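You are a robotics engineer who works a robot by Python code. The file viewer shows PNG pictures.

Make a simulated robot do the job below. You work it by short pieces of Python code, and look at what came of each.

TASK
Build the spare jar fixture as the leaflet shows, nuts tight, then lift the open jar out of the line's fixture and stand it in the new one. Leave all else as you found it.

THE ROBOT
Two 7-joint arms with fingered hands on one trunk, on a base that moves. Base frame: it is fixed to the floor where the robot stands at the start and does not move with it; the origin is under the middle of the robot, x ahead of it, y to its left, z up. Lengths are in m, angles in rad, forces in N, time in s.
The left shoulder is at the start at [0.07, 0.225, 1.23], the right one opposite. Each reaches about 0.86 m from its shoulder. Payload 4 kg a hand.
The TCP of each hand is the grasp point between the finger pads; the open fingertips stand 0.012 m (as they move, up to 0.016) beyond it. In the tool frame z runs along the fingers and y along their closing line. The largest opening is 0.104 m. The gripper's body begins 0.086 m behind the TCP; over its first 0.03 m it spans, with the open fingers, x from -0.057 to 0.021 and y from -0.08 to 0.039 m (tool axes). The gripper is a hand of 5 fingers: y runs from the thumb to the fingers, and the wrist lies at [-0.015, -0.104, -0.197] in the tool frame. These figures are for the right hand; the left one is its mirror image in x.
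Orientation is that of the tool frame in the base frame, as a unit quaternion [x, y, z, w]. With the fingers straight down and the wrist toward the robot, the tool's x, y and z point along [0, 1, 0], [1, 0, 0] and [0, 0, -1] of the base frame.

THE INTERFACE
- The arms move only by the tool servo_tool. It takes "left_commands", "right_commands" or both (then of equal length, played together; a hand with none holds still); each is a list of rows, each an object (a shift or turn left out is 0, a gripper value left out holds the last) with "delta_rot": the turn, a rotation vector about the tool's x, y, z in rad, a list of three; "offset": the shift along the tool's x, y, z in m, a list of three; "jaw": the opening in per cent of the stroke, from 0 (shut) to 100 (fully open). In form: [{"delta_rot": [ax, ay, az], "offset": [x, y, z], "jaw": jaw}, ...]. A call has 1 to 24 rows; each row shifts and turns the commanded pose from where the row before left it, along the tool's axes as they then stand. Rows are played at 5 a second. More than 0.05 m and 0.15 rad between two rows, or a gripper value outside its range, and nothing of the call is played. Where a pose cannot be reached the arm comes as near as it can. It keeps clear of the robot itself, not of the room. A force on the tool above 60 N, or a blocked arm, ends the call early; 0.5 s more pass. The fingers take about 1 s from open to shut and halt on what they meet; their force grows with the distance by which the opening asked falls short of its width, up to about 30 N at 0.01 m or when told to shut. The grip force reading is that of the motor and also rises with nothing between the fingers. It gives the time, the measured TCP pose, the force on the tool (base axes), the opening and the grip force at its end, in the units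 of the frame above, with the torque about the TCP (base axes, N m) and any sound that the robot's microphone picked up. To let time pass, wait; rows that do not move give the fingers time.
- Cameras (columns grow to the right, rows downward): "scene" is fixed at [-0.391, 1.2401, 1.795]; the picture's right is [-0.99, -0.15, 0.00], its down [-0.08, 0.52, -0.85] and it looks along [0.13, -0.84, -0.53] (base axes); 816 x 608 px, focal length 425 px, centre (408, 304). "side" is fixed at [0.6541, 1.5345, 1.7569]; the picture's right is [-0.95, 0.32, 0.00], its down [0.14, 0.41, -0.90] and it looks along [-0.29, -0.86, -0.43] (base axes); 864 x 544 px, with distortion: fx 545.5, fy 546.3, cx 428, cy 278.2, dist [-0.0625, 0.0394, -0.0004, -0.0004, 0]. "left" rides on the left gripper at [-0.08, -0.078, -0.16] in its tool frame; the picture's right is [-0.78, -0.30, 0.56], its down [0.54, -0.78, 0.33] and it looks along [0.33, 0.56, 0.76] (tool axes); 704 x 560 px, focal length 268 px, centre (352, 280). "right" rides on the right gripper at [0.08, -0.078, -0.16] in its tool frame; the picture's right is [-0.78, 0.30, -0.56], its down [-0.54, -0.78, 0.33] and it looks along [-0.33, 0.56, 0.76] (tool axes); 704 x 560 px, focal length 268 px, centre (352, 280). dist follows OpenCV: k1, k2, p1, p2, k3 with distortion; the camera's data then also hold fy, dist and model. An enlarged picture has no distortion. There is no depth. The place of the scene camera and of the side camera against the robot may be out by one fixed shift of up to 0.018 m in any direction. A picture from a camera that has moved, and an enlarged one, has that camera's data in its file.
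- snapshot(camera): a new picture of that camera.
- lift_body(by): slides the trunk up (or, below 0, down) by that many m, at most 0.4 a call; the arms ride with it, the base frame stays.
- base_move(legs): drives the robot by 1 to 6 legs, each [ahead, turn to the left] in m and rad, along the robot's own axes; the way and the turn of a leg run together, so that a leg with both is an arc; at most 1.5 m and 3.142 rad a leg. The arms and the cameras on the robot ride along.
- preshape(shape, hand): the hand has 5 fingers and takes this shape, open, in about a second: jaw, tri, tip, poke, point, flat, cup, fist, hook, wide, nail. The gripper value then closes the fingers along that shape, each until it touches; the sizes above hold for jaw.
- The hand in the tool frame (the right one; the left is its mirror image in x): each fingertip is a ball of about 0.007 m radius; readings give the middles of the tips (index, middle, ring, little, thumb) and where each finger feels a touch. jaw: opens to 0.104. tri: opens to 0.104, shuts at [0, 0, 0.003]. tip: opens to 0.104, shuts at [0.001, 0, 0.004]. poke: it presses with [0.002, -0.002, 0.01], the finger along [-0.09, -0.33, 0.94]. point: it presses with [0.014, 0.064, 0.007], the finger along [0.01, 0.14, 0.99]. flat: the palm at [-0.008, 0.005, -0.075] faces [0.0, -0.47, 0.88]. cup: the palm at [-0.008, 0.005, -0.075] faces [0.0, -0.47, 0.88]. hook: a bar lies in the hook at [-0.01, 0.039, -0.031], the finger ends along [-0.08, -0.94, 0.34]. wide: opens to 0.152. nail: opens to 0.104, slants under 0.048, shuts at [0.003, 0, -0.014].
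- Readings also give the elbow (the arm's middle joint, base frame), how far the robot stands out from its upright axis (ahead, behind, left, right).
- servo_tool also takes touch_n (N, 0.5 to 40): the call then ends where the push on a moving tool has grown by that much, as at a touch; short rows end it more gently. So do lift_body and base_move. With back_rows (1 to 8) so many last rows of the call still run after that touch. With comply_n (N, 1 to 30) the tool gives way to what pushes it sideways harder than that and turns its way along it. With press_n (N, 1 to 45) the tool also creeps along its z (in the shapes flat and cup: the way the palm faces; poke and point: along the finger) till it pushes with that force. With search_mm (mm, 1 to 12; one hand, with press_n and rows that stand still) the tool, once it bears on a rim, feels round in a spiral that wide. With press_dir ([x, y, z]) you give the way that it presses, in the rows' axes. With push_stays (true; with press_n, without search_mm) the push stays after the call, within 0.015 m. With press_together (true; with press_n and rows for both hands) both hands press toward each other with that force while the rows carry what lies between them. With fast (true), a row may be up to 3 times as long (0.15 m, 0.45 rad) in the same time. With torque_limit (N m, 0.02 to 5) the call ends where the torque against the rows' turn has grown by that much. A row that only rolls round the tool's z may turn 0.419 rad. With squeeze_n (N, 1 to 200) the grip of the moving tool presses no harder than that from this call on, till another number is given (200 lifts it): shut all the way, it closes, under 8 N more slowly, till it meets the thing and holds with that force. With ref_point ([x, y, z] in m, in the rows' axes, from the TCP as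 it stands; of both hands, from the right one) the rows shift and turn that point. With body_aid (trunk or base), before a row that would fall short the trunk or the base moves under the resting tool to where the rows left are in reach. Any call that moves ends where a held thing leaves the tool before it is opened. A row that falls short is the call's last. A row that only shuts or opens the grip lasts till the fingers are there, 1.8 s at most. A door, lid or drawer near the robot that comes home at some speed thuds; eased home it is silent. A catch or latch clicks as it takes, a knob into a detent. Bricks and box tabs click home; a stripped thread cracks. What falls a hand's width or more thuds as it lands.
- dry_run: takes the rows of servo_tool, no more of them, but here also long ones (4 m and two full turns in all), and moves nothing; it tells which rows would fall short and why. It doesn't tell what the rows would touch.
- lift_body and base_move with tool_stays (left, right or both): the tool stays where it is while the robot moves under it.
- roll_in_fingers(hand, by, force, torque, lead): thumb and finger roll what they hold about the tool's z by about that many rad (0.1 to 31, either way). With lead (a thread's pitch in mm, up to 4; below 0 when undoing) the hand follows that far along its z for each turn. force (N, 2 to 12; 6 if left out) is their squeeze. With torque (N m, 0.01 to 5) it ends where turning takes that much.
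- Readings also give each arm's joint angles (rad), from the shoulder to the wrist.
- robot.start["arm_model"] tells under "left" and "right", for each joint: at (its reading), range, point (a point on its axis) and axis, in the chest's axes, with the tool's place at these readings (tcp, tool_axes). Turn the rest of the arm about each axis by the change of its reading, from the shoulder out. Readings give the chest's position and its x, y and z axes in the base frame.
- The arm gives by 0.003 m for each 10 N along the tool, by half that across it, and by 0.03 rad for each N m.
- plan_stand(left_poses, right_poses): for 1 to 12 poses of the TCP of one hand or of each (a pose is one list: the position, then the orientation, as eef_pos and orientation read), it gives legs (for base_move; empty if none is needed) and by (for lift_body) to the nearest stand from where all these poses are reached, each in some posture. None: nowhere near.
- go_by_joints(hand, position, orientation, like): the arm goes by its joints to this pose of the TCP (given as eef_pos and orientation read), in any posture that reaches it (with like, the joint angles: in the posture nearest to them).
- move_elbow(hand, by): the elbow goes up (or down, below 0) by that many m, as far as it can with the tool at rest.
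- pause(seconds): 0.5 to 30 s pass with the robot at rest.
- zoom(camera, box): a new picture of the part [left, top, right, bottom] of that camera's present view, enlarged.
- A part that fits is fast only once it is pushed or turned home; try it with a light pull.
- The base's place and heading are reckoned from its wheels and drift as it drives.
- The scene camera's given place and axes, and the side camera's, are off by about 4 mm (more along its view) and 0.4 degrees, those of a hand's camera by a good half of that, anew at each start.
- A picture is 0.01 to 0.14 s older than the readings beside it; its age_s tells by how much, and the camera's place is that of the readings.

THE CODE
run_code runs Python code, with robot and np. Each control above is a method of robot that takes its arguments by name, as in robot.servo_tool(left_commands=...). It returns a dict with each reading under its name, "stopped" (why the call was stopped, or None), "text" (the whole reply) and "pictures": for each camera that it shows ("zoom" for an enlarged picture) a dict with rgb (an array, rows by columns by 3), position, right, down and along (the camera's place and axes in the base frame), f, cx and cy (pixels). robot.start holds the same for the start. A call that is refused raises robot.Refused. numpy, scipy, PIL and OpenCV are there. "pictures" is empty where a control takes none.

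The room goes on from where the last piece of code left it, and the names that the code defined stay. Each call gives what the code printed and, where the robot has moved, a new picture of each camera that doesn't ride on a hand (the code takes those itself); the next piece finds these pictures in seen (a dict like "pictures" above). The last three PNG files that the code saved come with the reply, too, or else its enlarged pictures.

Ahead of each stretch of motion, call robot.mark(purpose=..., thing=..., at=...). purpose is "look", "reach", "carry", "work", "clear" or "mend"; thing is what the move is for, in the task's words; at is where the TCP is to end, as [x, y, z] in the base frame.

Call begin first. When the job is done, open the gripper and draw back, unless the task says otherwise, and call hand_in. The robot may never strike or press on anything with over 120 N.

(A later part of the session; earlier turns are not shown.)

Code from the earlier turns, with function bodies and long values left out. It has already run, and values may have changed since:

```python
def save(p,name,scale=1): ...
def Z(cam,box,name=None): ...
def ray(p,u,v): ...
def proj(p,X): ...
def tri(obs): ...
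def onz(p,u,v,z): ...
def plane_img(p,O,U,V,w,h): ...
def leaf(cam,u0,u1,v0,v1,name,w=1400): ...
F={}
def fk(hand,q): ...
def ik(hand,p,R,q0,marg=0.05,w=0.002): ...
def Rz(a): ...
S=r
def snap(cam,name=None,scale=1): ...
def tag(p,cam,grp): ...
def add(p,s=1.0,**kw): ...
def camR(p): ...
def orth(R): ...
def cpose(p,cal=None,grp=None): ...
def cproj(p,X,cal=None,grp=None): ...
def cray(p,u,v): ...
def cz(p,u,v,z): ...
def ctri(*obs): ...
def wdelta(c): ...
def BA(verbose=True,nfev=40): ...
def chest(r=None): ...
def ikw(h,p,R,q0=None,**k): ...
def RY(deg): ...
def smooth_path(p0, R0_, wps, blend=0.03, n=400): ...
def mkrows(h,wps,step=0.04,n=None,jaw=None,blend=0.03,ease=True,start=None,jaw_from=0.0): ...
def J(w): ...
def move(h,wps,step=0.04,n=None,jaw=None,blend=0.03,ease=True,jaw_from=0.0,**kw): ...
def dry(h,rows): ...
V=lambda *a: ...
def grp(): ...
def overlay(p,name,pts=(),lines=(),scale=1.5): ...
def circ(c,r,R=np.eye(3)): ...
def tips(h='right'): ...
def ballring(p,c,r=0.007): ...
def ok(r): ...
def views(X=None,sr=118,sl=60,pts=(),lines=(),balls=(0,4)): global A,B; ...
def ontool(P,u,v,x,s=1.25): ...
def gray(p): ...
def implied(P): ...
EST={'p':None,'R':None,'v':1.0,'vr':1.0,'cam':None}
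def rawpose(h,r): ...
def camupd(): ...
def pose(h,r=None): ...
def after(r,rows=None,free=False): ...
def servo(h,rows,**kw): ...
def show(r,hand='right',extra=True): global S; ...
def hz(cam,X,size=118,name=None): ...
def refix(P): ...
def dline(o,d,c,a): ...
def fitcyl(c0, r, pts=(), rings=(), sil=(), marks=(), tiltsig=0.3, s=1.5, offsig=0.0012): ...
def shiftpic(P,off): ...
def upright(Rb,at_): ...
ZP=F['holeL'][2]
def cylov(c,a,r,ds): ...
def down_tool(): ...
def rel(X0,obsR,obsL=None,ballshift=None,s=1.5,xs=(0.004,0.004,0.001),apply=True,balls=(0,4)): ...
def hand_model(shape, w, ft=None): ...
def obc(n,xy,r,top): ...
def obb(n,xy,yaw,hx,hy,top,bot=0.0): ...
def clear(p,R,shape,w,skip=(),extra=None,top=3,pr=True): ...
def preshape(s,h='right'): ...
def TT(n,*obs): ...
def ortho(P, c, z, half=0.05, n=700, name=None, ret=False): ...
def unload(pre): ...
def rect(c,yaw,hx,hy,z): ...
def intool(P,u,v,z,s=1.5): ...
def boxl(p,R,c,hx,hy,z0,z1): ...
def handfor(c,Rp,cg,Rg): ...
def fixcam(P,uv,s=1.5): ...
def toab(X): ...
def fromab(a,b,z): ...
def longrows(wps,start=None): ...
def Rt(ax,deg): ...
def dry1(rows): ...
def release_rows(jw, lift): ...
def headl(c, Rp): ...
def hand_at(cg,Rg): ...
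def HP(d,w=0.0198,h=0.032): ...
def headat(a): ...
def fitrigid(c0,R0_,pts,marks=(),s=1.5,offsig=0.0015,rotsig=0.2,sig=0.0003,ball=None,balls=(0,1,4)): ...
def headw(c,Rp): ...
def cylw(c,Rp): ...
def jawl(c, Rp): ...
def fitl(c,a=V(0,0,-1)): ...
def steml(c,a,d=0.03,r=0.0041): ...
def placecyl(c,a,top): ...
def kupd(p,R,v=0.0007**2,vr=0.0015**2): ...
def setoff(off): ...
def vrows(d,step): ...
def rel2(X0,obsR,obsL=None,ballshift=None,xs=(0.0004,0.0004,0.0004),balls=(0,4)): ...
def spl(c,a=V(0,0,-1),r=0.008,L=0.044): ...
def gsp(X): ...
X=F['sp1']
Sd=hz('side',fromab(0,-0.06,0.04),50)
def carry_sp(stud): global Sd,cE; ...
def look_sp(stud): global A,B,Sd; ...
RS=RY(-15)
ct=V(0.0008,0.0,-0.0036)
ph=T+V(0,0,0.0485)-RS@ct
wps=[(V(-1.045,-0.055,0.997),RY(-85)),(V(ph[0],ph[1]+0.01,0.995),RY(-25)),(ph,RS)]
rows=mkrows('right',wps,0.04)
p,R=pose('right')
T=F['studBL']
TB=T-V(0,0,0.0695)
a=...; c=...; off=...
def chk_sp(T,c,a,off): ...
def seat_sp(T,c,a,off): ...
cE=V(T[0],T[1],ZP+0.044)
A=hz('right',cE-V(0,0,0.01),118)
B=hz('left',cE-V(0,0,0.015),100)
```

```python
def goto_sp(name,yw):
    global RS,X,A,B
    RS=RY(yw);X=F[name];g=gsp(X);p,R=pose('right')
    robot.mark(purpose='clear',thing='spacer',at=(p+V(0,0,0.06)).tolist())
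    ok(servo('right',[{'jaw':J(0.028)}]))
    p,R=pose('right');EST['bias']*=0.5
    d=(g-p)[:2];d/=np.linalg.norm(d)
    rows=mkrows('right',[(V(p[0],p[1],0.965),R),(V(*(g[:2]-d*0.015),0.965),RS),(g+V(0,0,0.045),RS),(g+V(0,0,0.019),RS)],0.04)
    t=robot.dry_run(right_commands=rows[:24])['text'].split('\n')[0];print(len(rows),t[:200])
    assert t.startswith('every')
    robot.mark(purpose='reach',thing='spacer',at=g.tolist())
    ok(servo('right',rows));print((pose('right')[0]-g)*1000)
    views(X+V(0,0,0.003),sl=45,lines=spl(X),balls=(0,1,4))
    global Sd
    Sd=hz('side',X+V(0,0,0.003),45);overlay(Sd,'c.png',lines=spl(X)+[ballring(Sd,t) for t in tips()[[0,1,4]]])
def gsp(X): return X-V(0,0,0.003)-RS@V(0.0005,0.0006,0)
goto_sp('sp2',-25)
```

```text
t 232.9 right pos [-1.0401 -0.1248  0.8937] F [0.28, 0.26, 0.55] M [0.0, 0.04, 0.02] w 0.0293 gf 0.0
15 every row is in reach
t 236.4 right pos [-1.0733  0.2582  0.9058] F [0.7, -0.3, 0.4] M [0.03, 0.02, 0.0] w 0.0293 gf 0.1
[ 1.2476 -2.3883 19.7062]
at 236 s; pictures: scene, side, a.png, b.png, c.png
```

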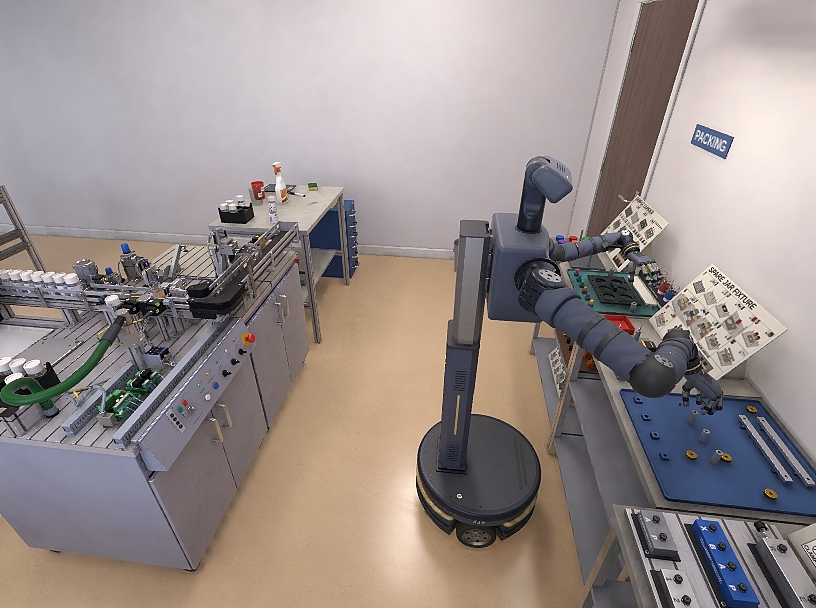

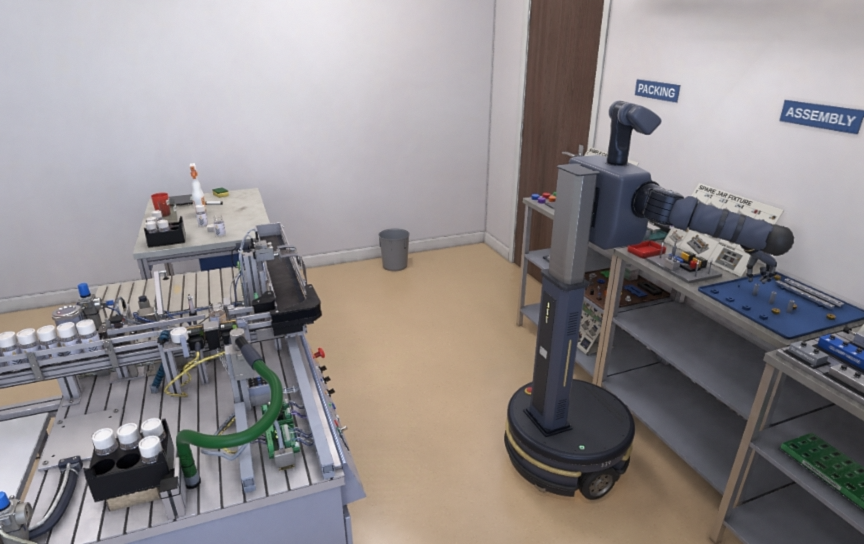

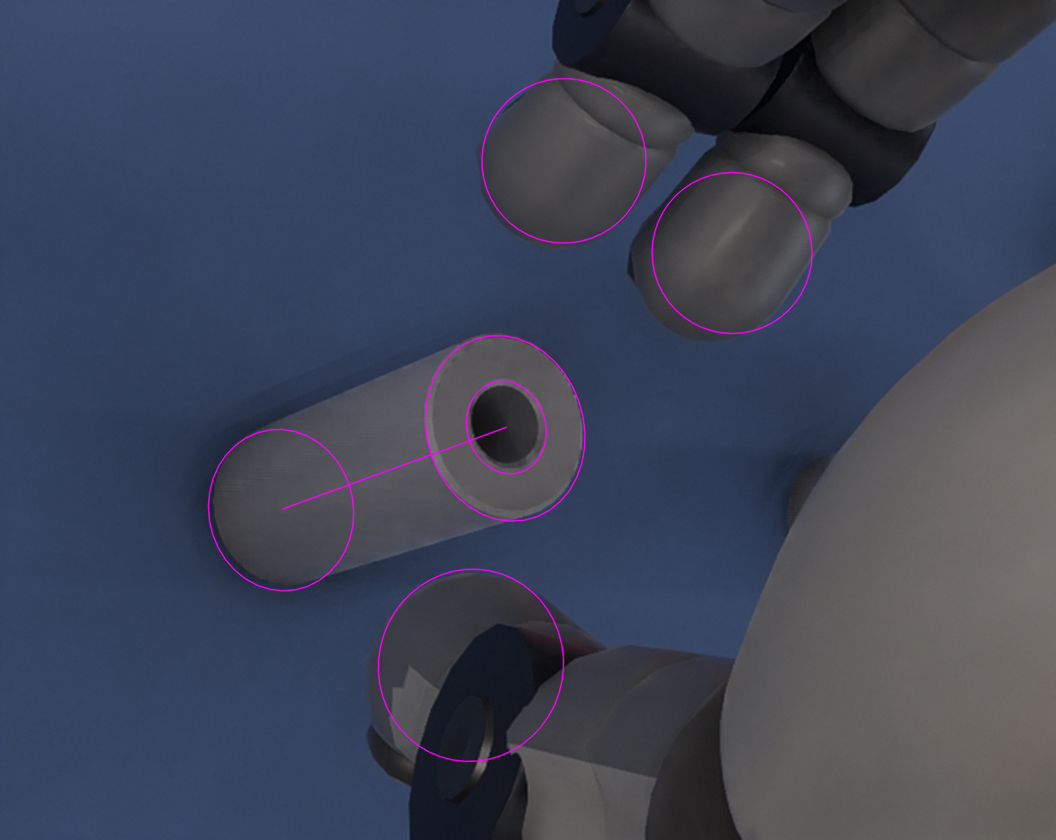

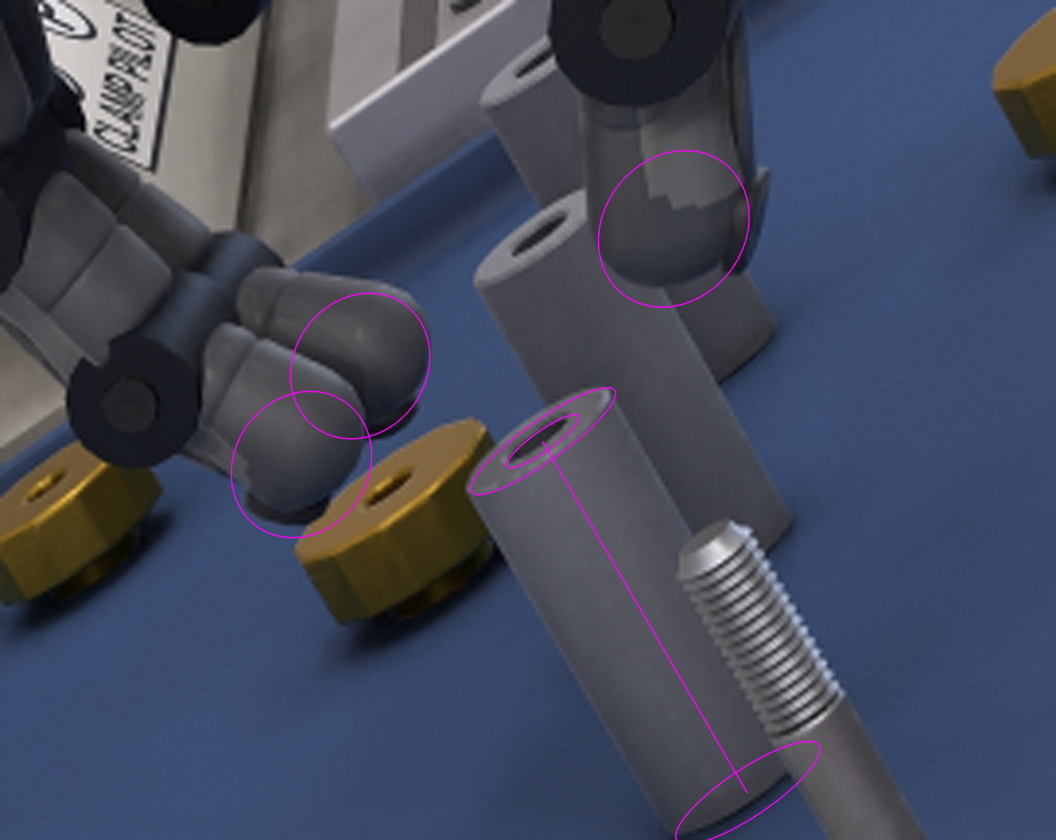

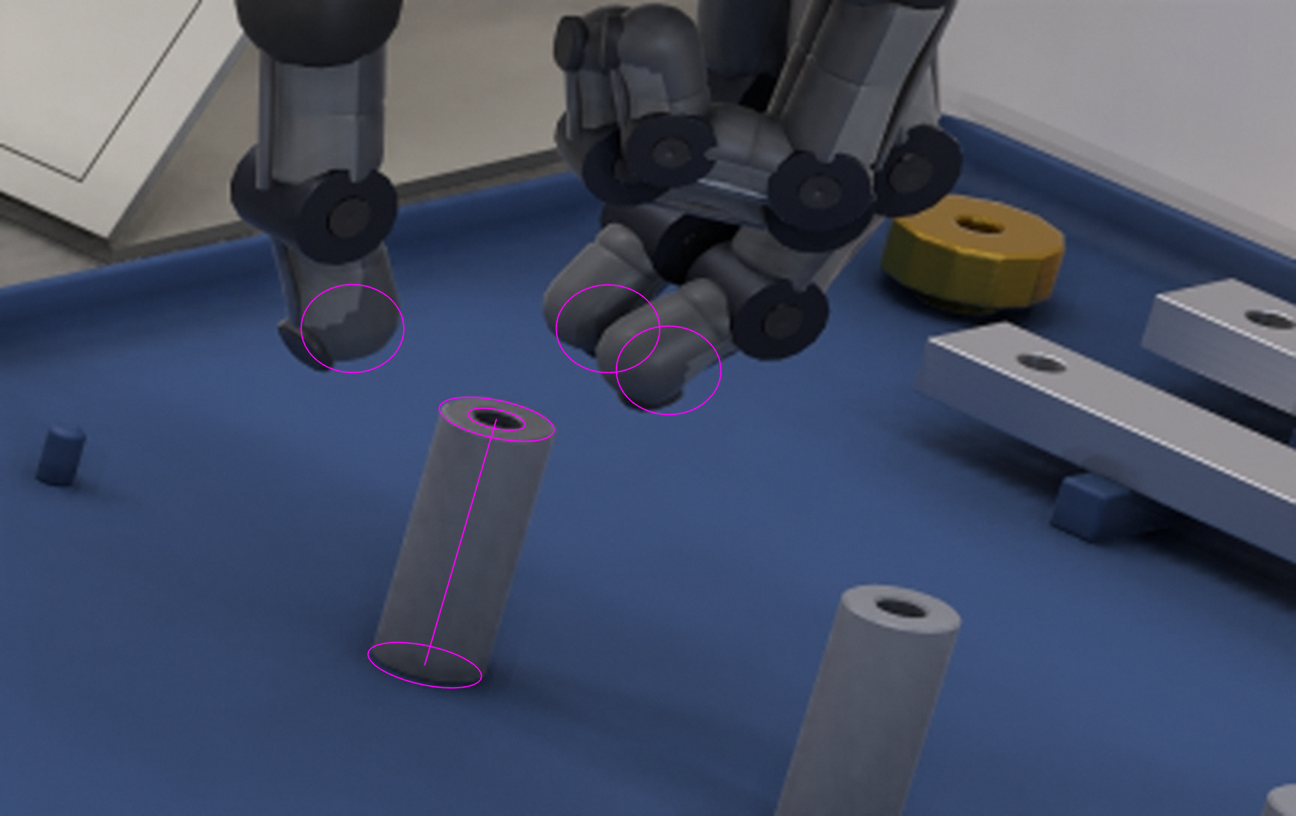

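```python
def grip_sp(Xs):
    global ct
    g=gsp(Xs)
    robot.mark(purpose='reach',thing='spacer',at=g.tolist())
    ok(move('right',[(g+V(0,0,0.013),RS),(g,RS)],step=0.008,blend=0.004))
    ok(servo('right',[{'jaw':0},{},{}],squeeze_n=7))
    tch=S['right_touch'];assert tch[0] and tch[1] and tch[4] and S['right_gripper_width']>0.003
    p,R=pose('right');ct=V(0.0003,-0.0003,-0.0036)
def carry_sp(stud,yw=None):
    global cE,RS
    p,R=pose('right');T=F[stud]
    if yw is not None: RS=RY(yw)
    ph=T+V(0,0,0.0485)-RS@ct
    d=(ph-p)[:2];d=d/np.linalg.norm(d)
    rows=mkrows('right',[(p+V(0,0,0.06),R),(V(*(p[:2]+d*0.04),0.995),R),(V(*(ph[:2]-d*0.02),0.997),RS),(ph,RS)],0.04)
    t=robot.dry_run(right_commands=rows[:24])['text'].split('\n')[0];print(len(rows),t[:200]);assert t.startswith('every')
    robot.mark(purpose='carry',thing='spacer',at=ph.tolist())
    ok(servo('right',rows))
    p,R=pose('right');cE=p+R@ct;print((p-ph)*1000)
    look_sp(stud)
Xs=rel2(F['sp2'],(505,425),(543,438),ballshift=(-5,-12),balls=(0,1,4))
grip_sp(Xs)
carry_sp('studFL')
```

```text
X [-1.0752  0.2605  0.8892] dX mm [0.1 0.1 0.1] off mm [ 0.4 -0.4  1.2] X in tool [-0.0015  0.0033  0.0178]
t 237.8 right pos [-1.0751  0.261   0.8863] F [1.1, 0.3, 0.0] M [-0.02, -0.01, 0.0] w 0.0293 gf 0.0
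  err mm [-0.6  0.3  0.1] deg [ 0.42  0.05 -0.37]
t 239.9 right pos [-1.0756  0.2613  0.8865] F [-0.18, -0.1, 0.06] M [0.01, 0.03, -0.02] w 0.0086 gf 6.9
  | right_touch: [[0.005, 0.0046, 0.0036], [-0.0053, 0.0048, 0.0032], -, -, [-0.0002, -0.0078, 0.0037]]
15 every row is in reach
t 243.6 right pos [-0.9695 -0.123   0.9698] F [0.2, 0.4, 0.6] M [-0.05, 0.02, 0.01] w 0.0086 gf 6.3
  | right_touch: [[0.0047, 0.005, 0.0045], [-0.0051, 0.0049, 0.0034], -, -, [-0.0002, -0.0077, 0.0015]]
[-0.1275  1.7625 -1.3898]
at 244 s; pictures: scene, side, a.png, b.png, c.png
```

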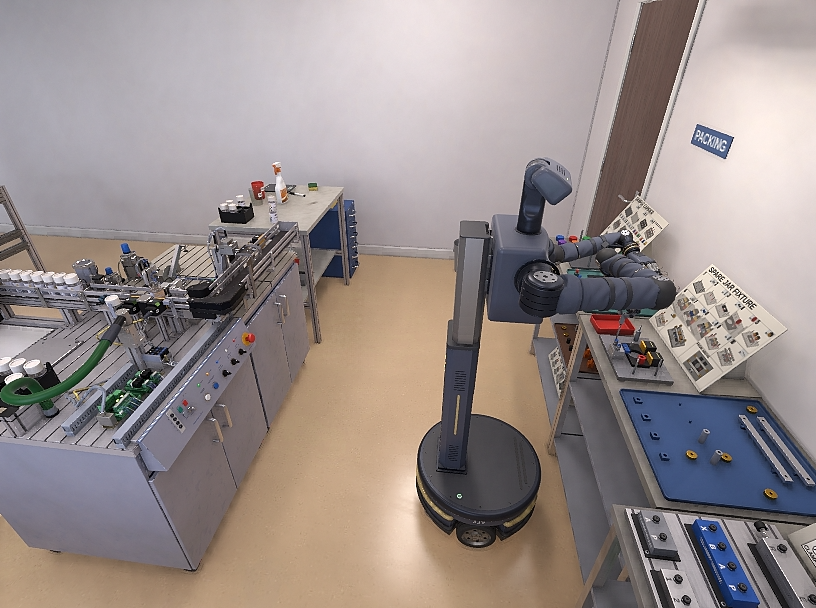

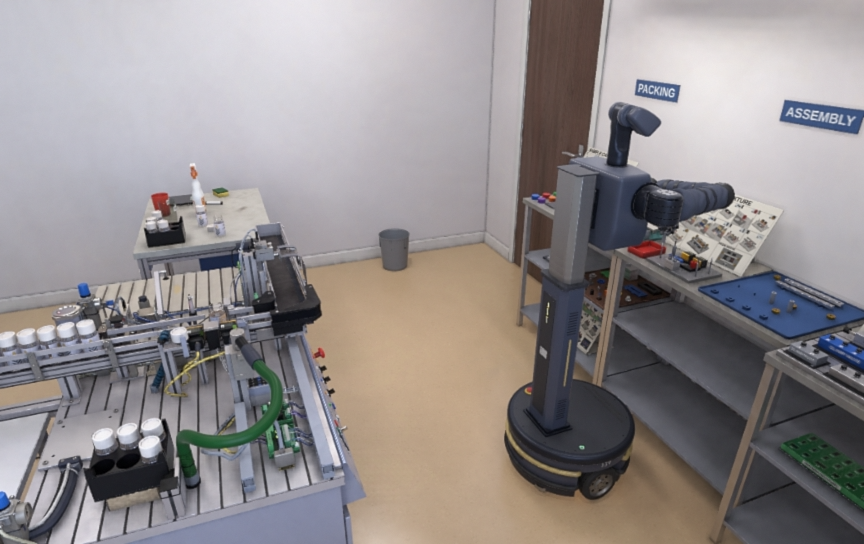

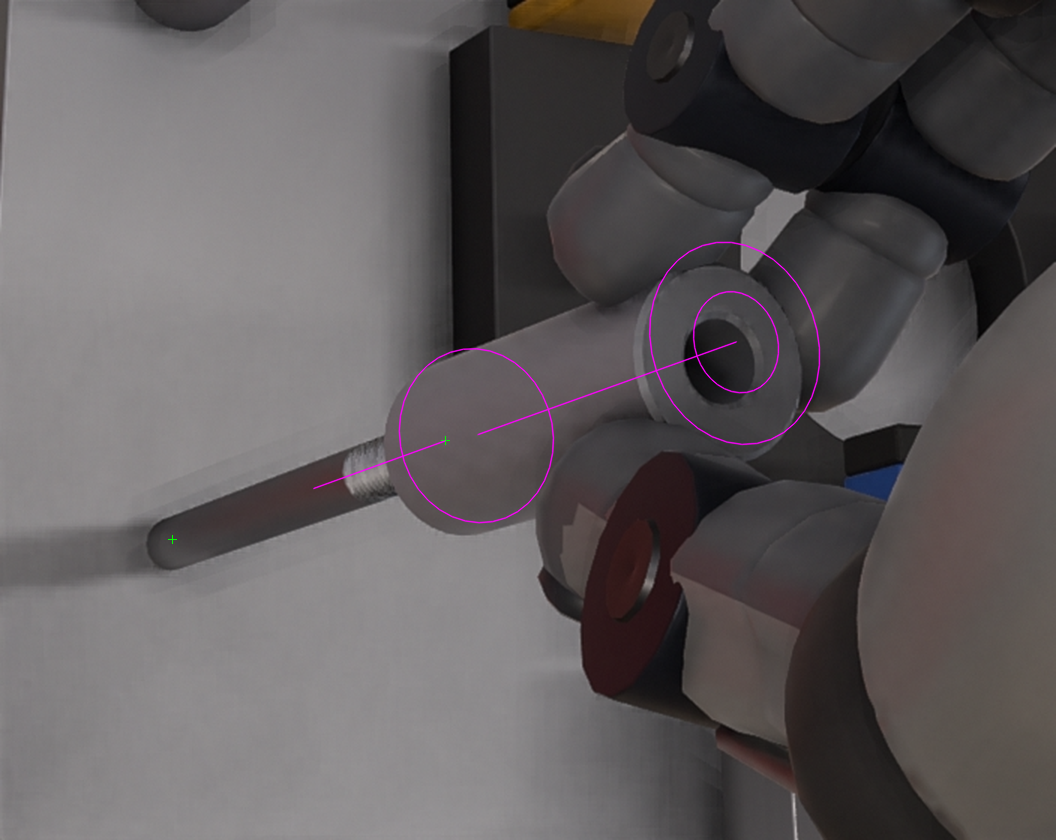

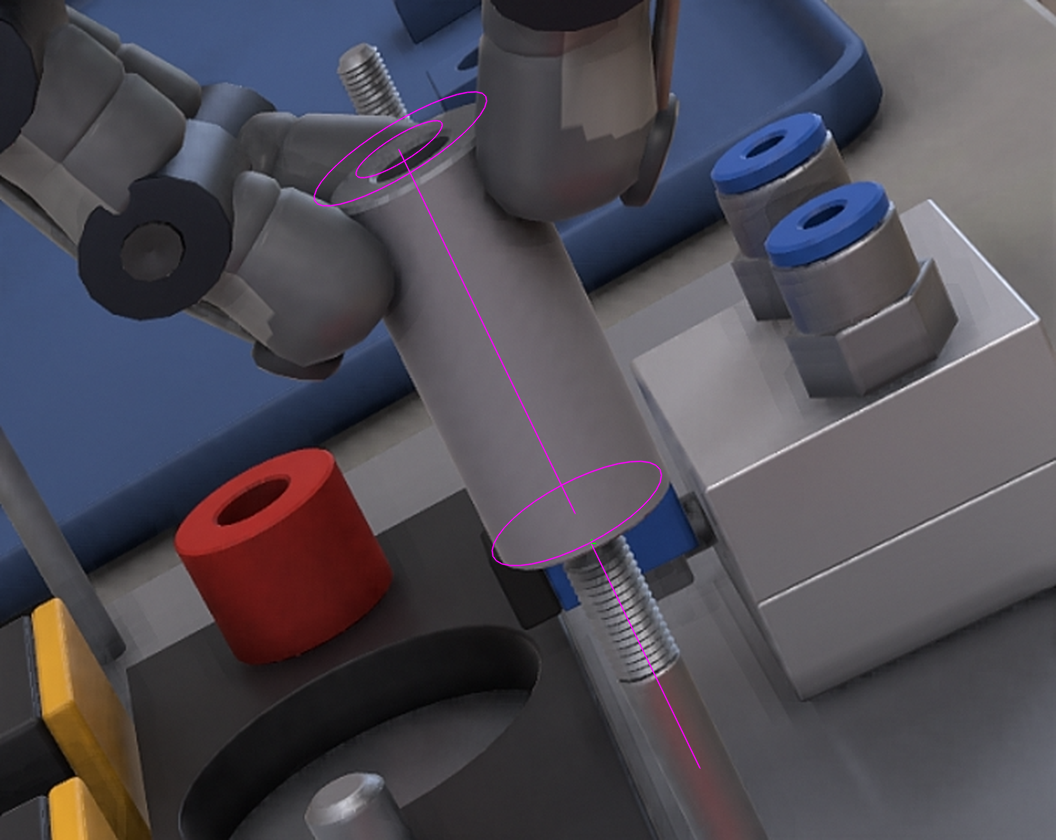

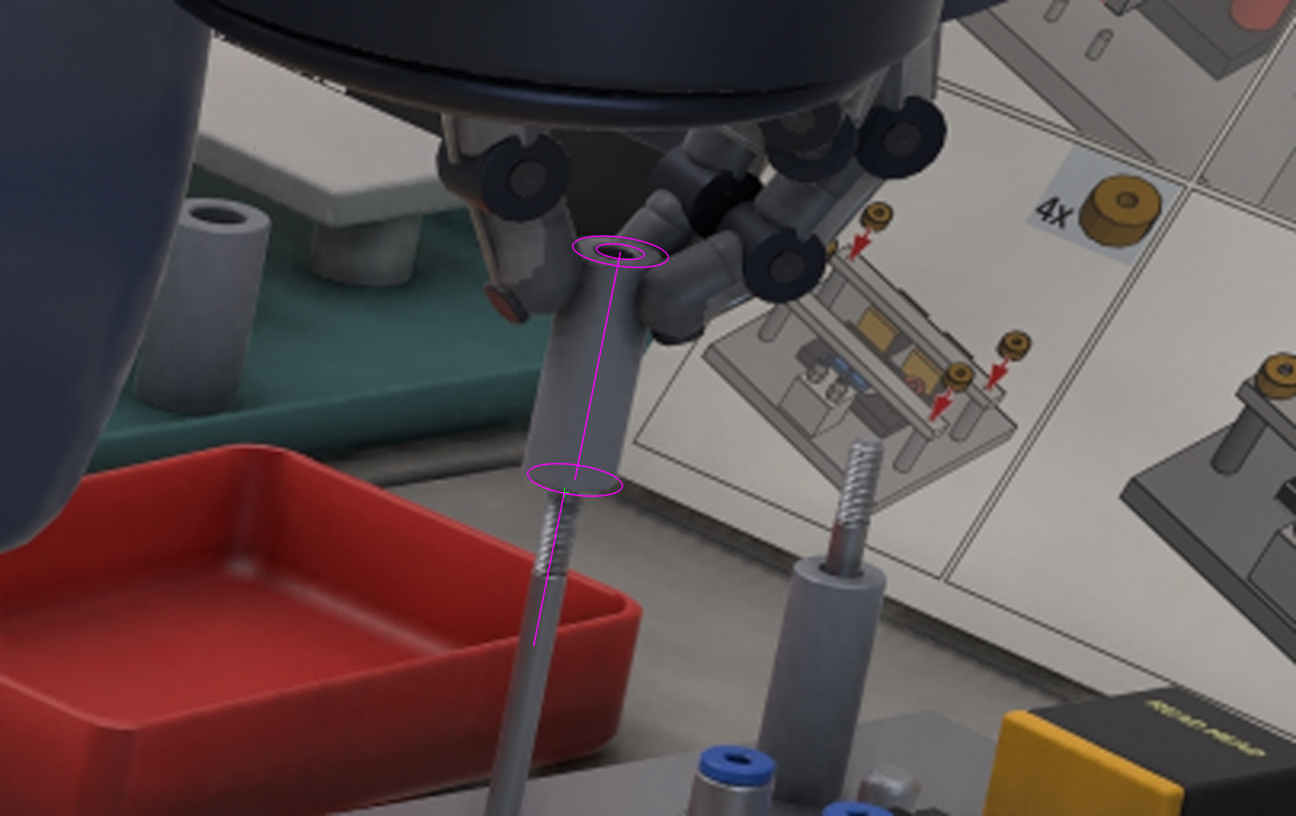

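```python
T=F['studFL'];TB=T-V(0,0,0.0695)
def fit_sp(T,tops,rings,sil,marks):
    c,a,off=fitcyl(cE,0.008,pts=[(P,u,v,0) for P,u,v in tops],rings=[(P,u,v,(0.0433,),0.008) for P,u,v in rings],sil=sil,marks=marks)
    print((c+a*0.044-T)*1000);chk_sp(T,c,a,off);return c,a,off
c,a,off=fit_sp(T,[(A,725,357),(B,410,160),(Sd,617,252)],[(A,385,440),(A,420,517),(B,590,549),(B,530,568),(B,650,512),(Sd,572,493)],
 [(A,470,350),(A,590,304),(A,500,528),(A,535,517),(B,388,320),(B,497,552),(B,556,225),(B,667,472),(Sd,547,350),(Sd,526,460),(Sd,643,350),(Sd,620,470)],[(A,169,545,TB),(A,370,473,T-V(0,0,0.0165))])
```

```text
top [-0.9688 -0.124   0.9726] axis [-0.0032 -0.0066 -1.    ] tilt deg 0.42 off [-0.0007  0.0004 -0.0005] dd 0.0002 res mm [ 0.08  0.04  0.01 -0.59  0.03  0.11 -0.29  0.47 -0.37 -0.15 -0.03  0.01  0.23  0.1   0.01 -0.18 -0.06 -0.04 -0.04 -0.25  0.42 -0.01 -0.22 -0.02
 -0.13 -0.52 -0.09  0.2  -0.01 -0.17 -0.35 -0.14  0.1 ]
[0.3143 0.865  2.3138]
at 244 s; pictures: a.png, b.png
```

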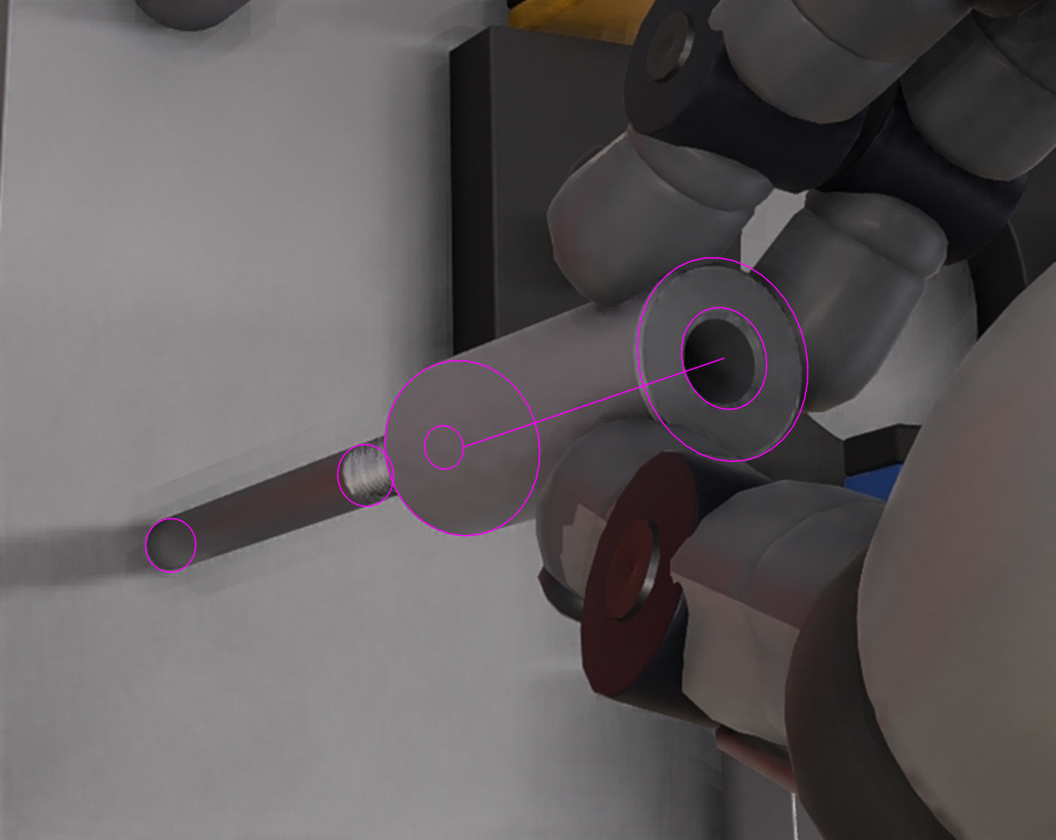

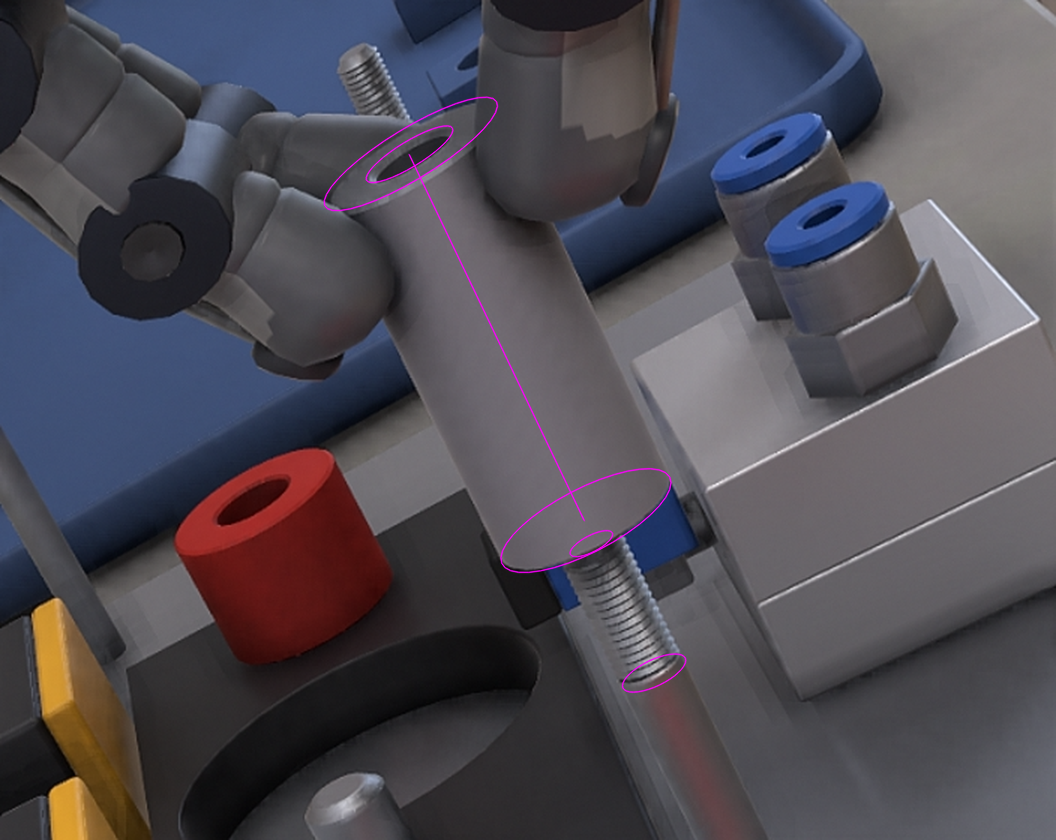

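```python
def seat_go(T,c,a,off,nxt,yw):
    global B
    setoff(off)
    pg,Rg=placecyl(c,a,T+V(0,0,0.044+0.0015))
    robot.mark(purpose='work',thing='spacer',at=(pg-V(0,0,0.071)).tolist())
    rows=mkrows('right',[(pg,Rg)],n=2)
    rows+=[{'offset':(Rg.T@V(0,0,-0.0027)).tolist()}]*3+[{'offset':(Rg.T@V(0,0,-0.0048)).tolist()}]*14
    r=servo('right',rows,touch_n=5)
    sh=(pose('right')[0][2]-pg[2]+0.071)*1000;print('short of seat mm',round(sh,1))
    cE=V(T[0],T[1],ZP+0.044)
    if sh<2.5 and nxt: goto_sp(nxt,yw)
    else:
        A=hz('right',cE-V(0,0,0.01),118);overlay(A,'a.png',lines=spl(cE))
        B=hz('left',cE-V(0,0,0.015),100);overlay(B,'b.png',lines=spl(cE))
seat_go(T,c,a,off,'sp3',-45)
```

```text
t 248.2 right pos [-0.9698 -0.1247  0.8973] F [-1.4, 0.9, 1.9] M [0.01, 0.03, -0.01] w 0.0096 gf 7.2
  | right_touch: [[0.0056, 0.0049, 0.0034], [-0.004, 0.0051, 0.0038], -, -, [0.0001, -0.0072, 0.0017]]
  | stopped in row 19 (right hand): the force on the tool changed by as much as was asked; the commanded pose now lies on the row's line, as far along as the tool got
short of seat mm -0.1
t 249.7 right pos [-0.9692 -0.1251  0.8972] F [-0.57, 0.04, 0.88] M [-0.01, -0.02, -0.01] w 0.0268 gf 0.2
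17 every row is in reach
t 253.5 right pos [-1.0759  0.3345  0.9054] F [-0.6, 0.4, -0.1] M [-0.02, -0.02, -0.01] w 0.0268 gf 0.2
[-0.9049  3.1469 19.2767]
at 253 s; pictures: scene, side, a.png, b.png, c.png
```

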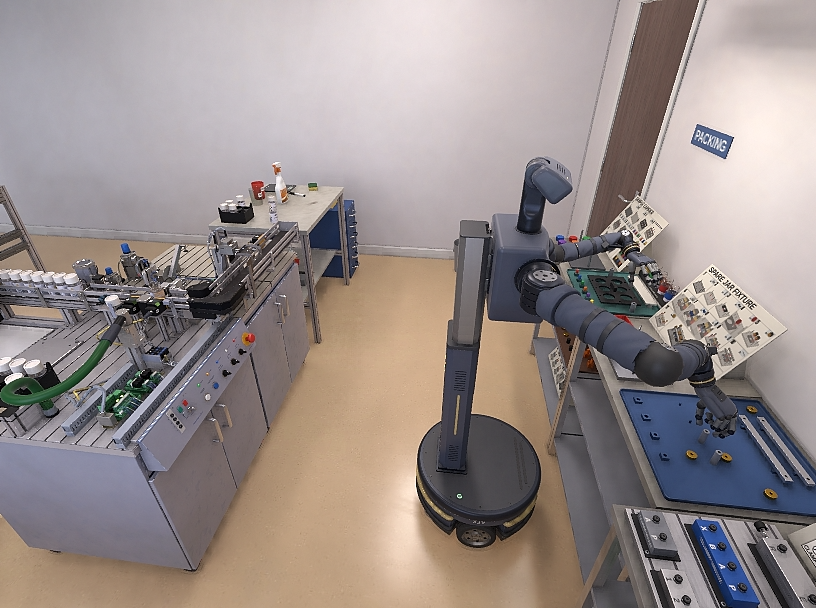

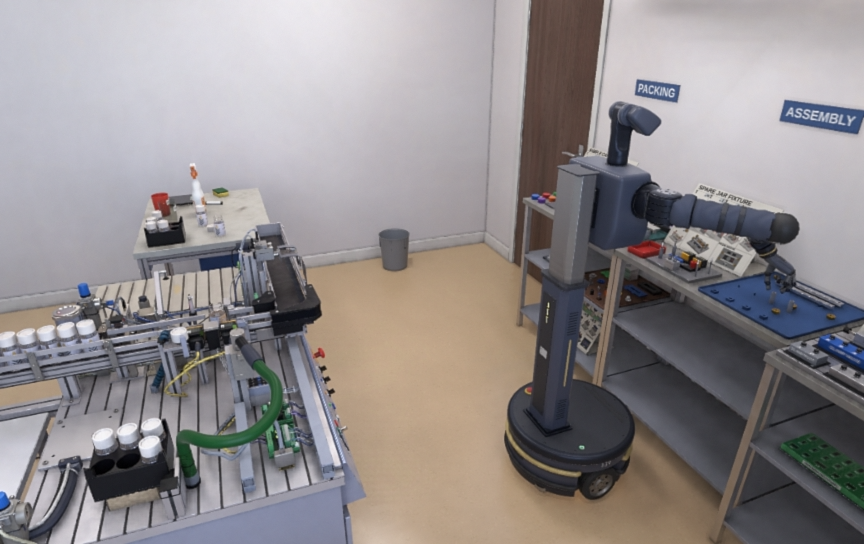

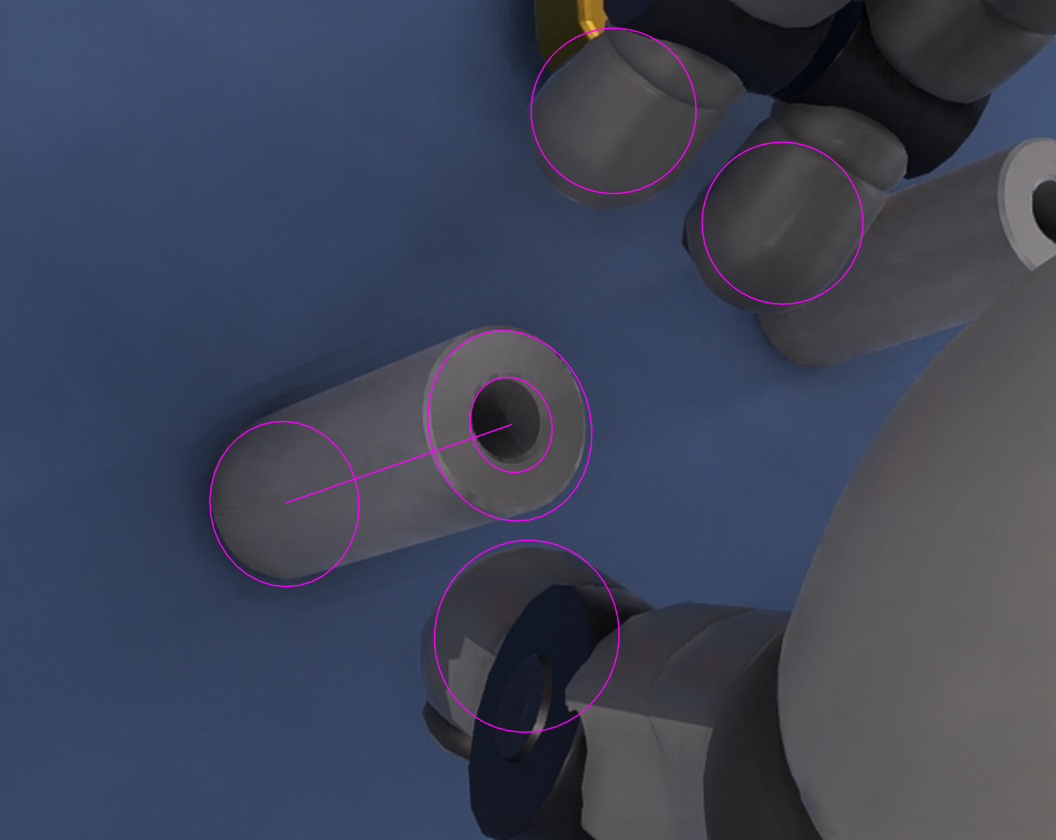

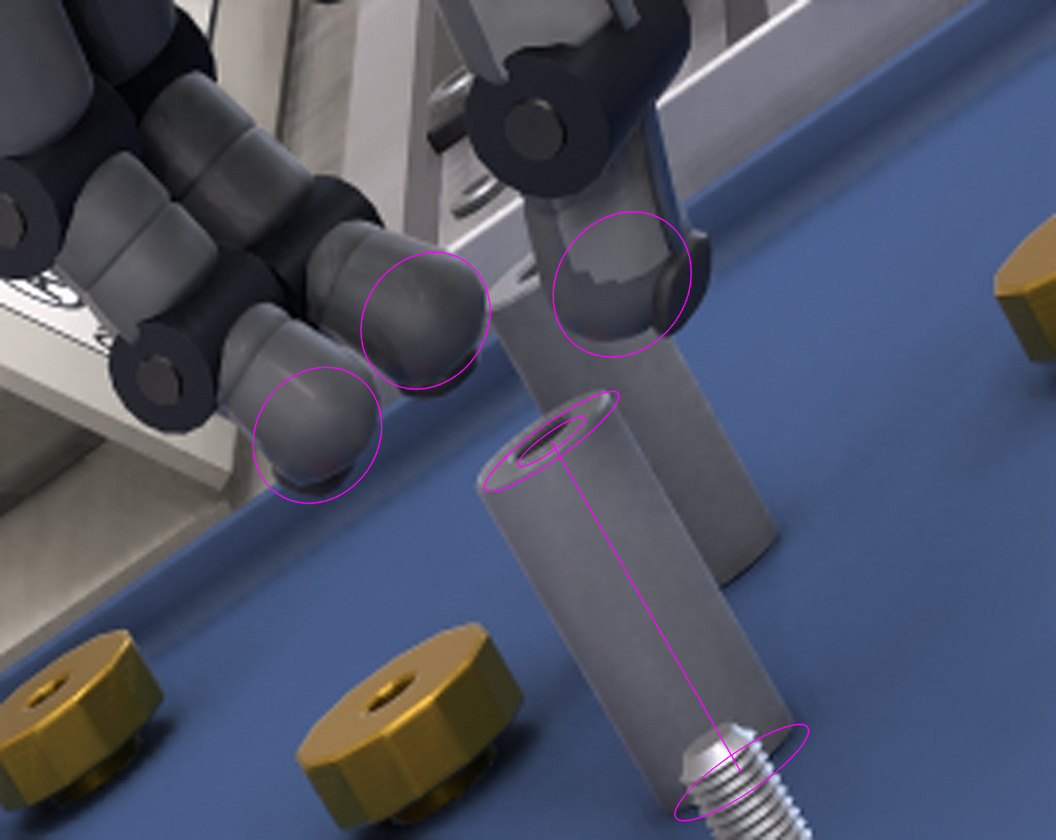

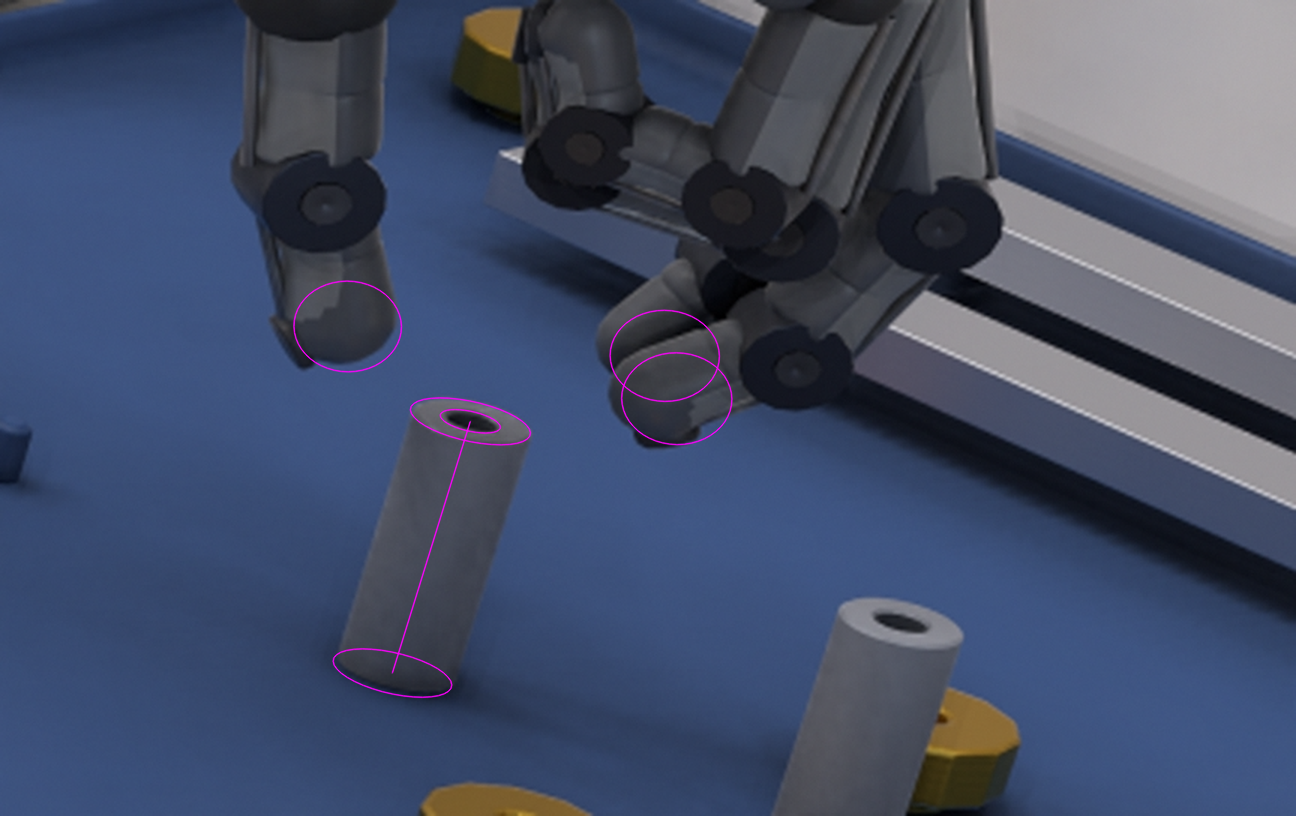

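```python
Xs=rel2(F['sp3'],(506,419),None,ballshift=(2,-7),balls=(0,1,4))
grip_sp(Xs)
carry_sp('studBR',-15)
```

```text
X [-1.0758  0.3314  0.8891] dX mm [-0.  0.  0.] off mm [0.5 0.  0.5] X in tool [ 0.0026 -0.002   0.0167]
t 254.7 right pos [-1.0749  0.331   0.8863] F [0.1, 0.6, -1.0] M [0.01, 0.01, 0.03] w 0.0268 gf 0.0
  err mm [ 0.1 -0.4  0.2] deg [-0.09  0.31 -0.02]
t 256.4 right pos [-1.075   0.3307  0.8865] F [-0.14, 0.11, 0.29] M [0.05, 0.02, -0.01] w 0.0088 gf 4.6
  | right_touch: [[0.0034, 0.0073, 0.0045], [-0.0057, 0.0053, 0.004], -, -, [0.0007, -0.0071, 0.0037]]
11 every row is in reach
t 259.2 right pos [-1.0405  0.0699  0.971 ] F [-0.4, 0.6, -0.3] M [0.07, 0.01, -0.02] w 0.0082 gf 6.6
  | right_touch: [[0.0056, 0.007, 0.0044], [-0.0058, 0.0062, 0.0044], -, -, [0.0011, -0.0066, 0.0031]]
[-0.3139 -0.7798 -0.1407]
at 259 s; pictures: scene, side, a.png, b.png, c.png
```

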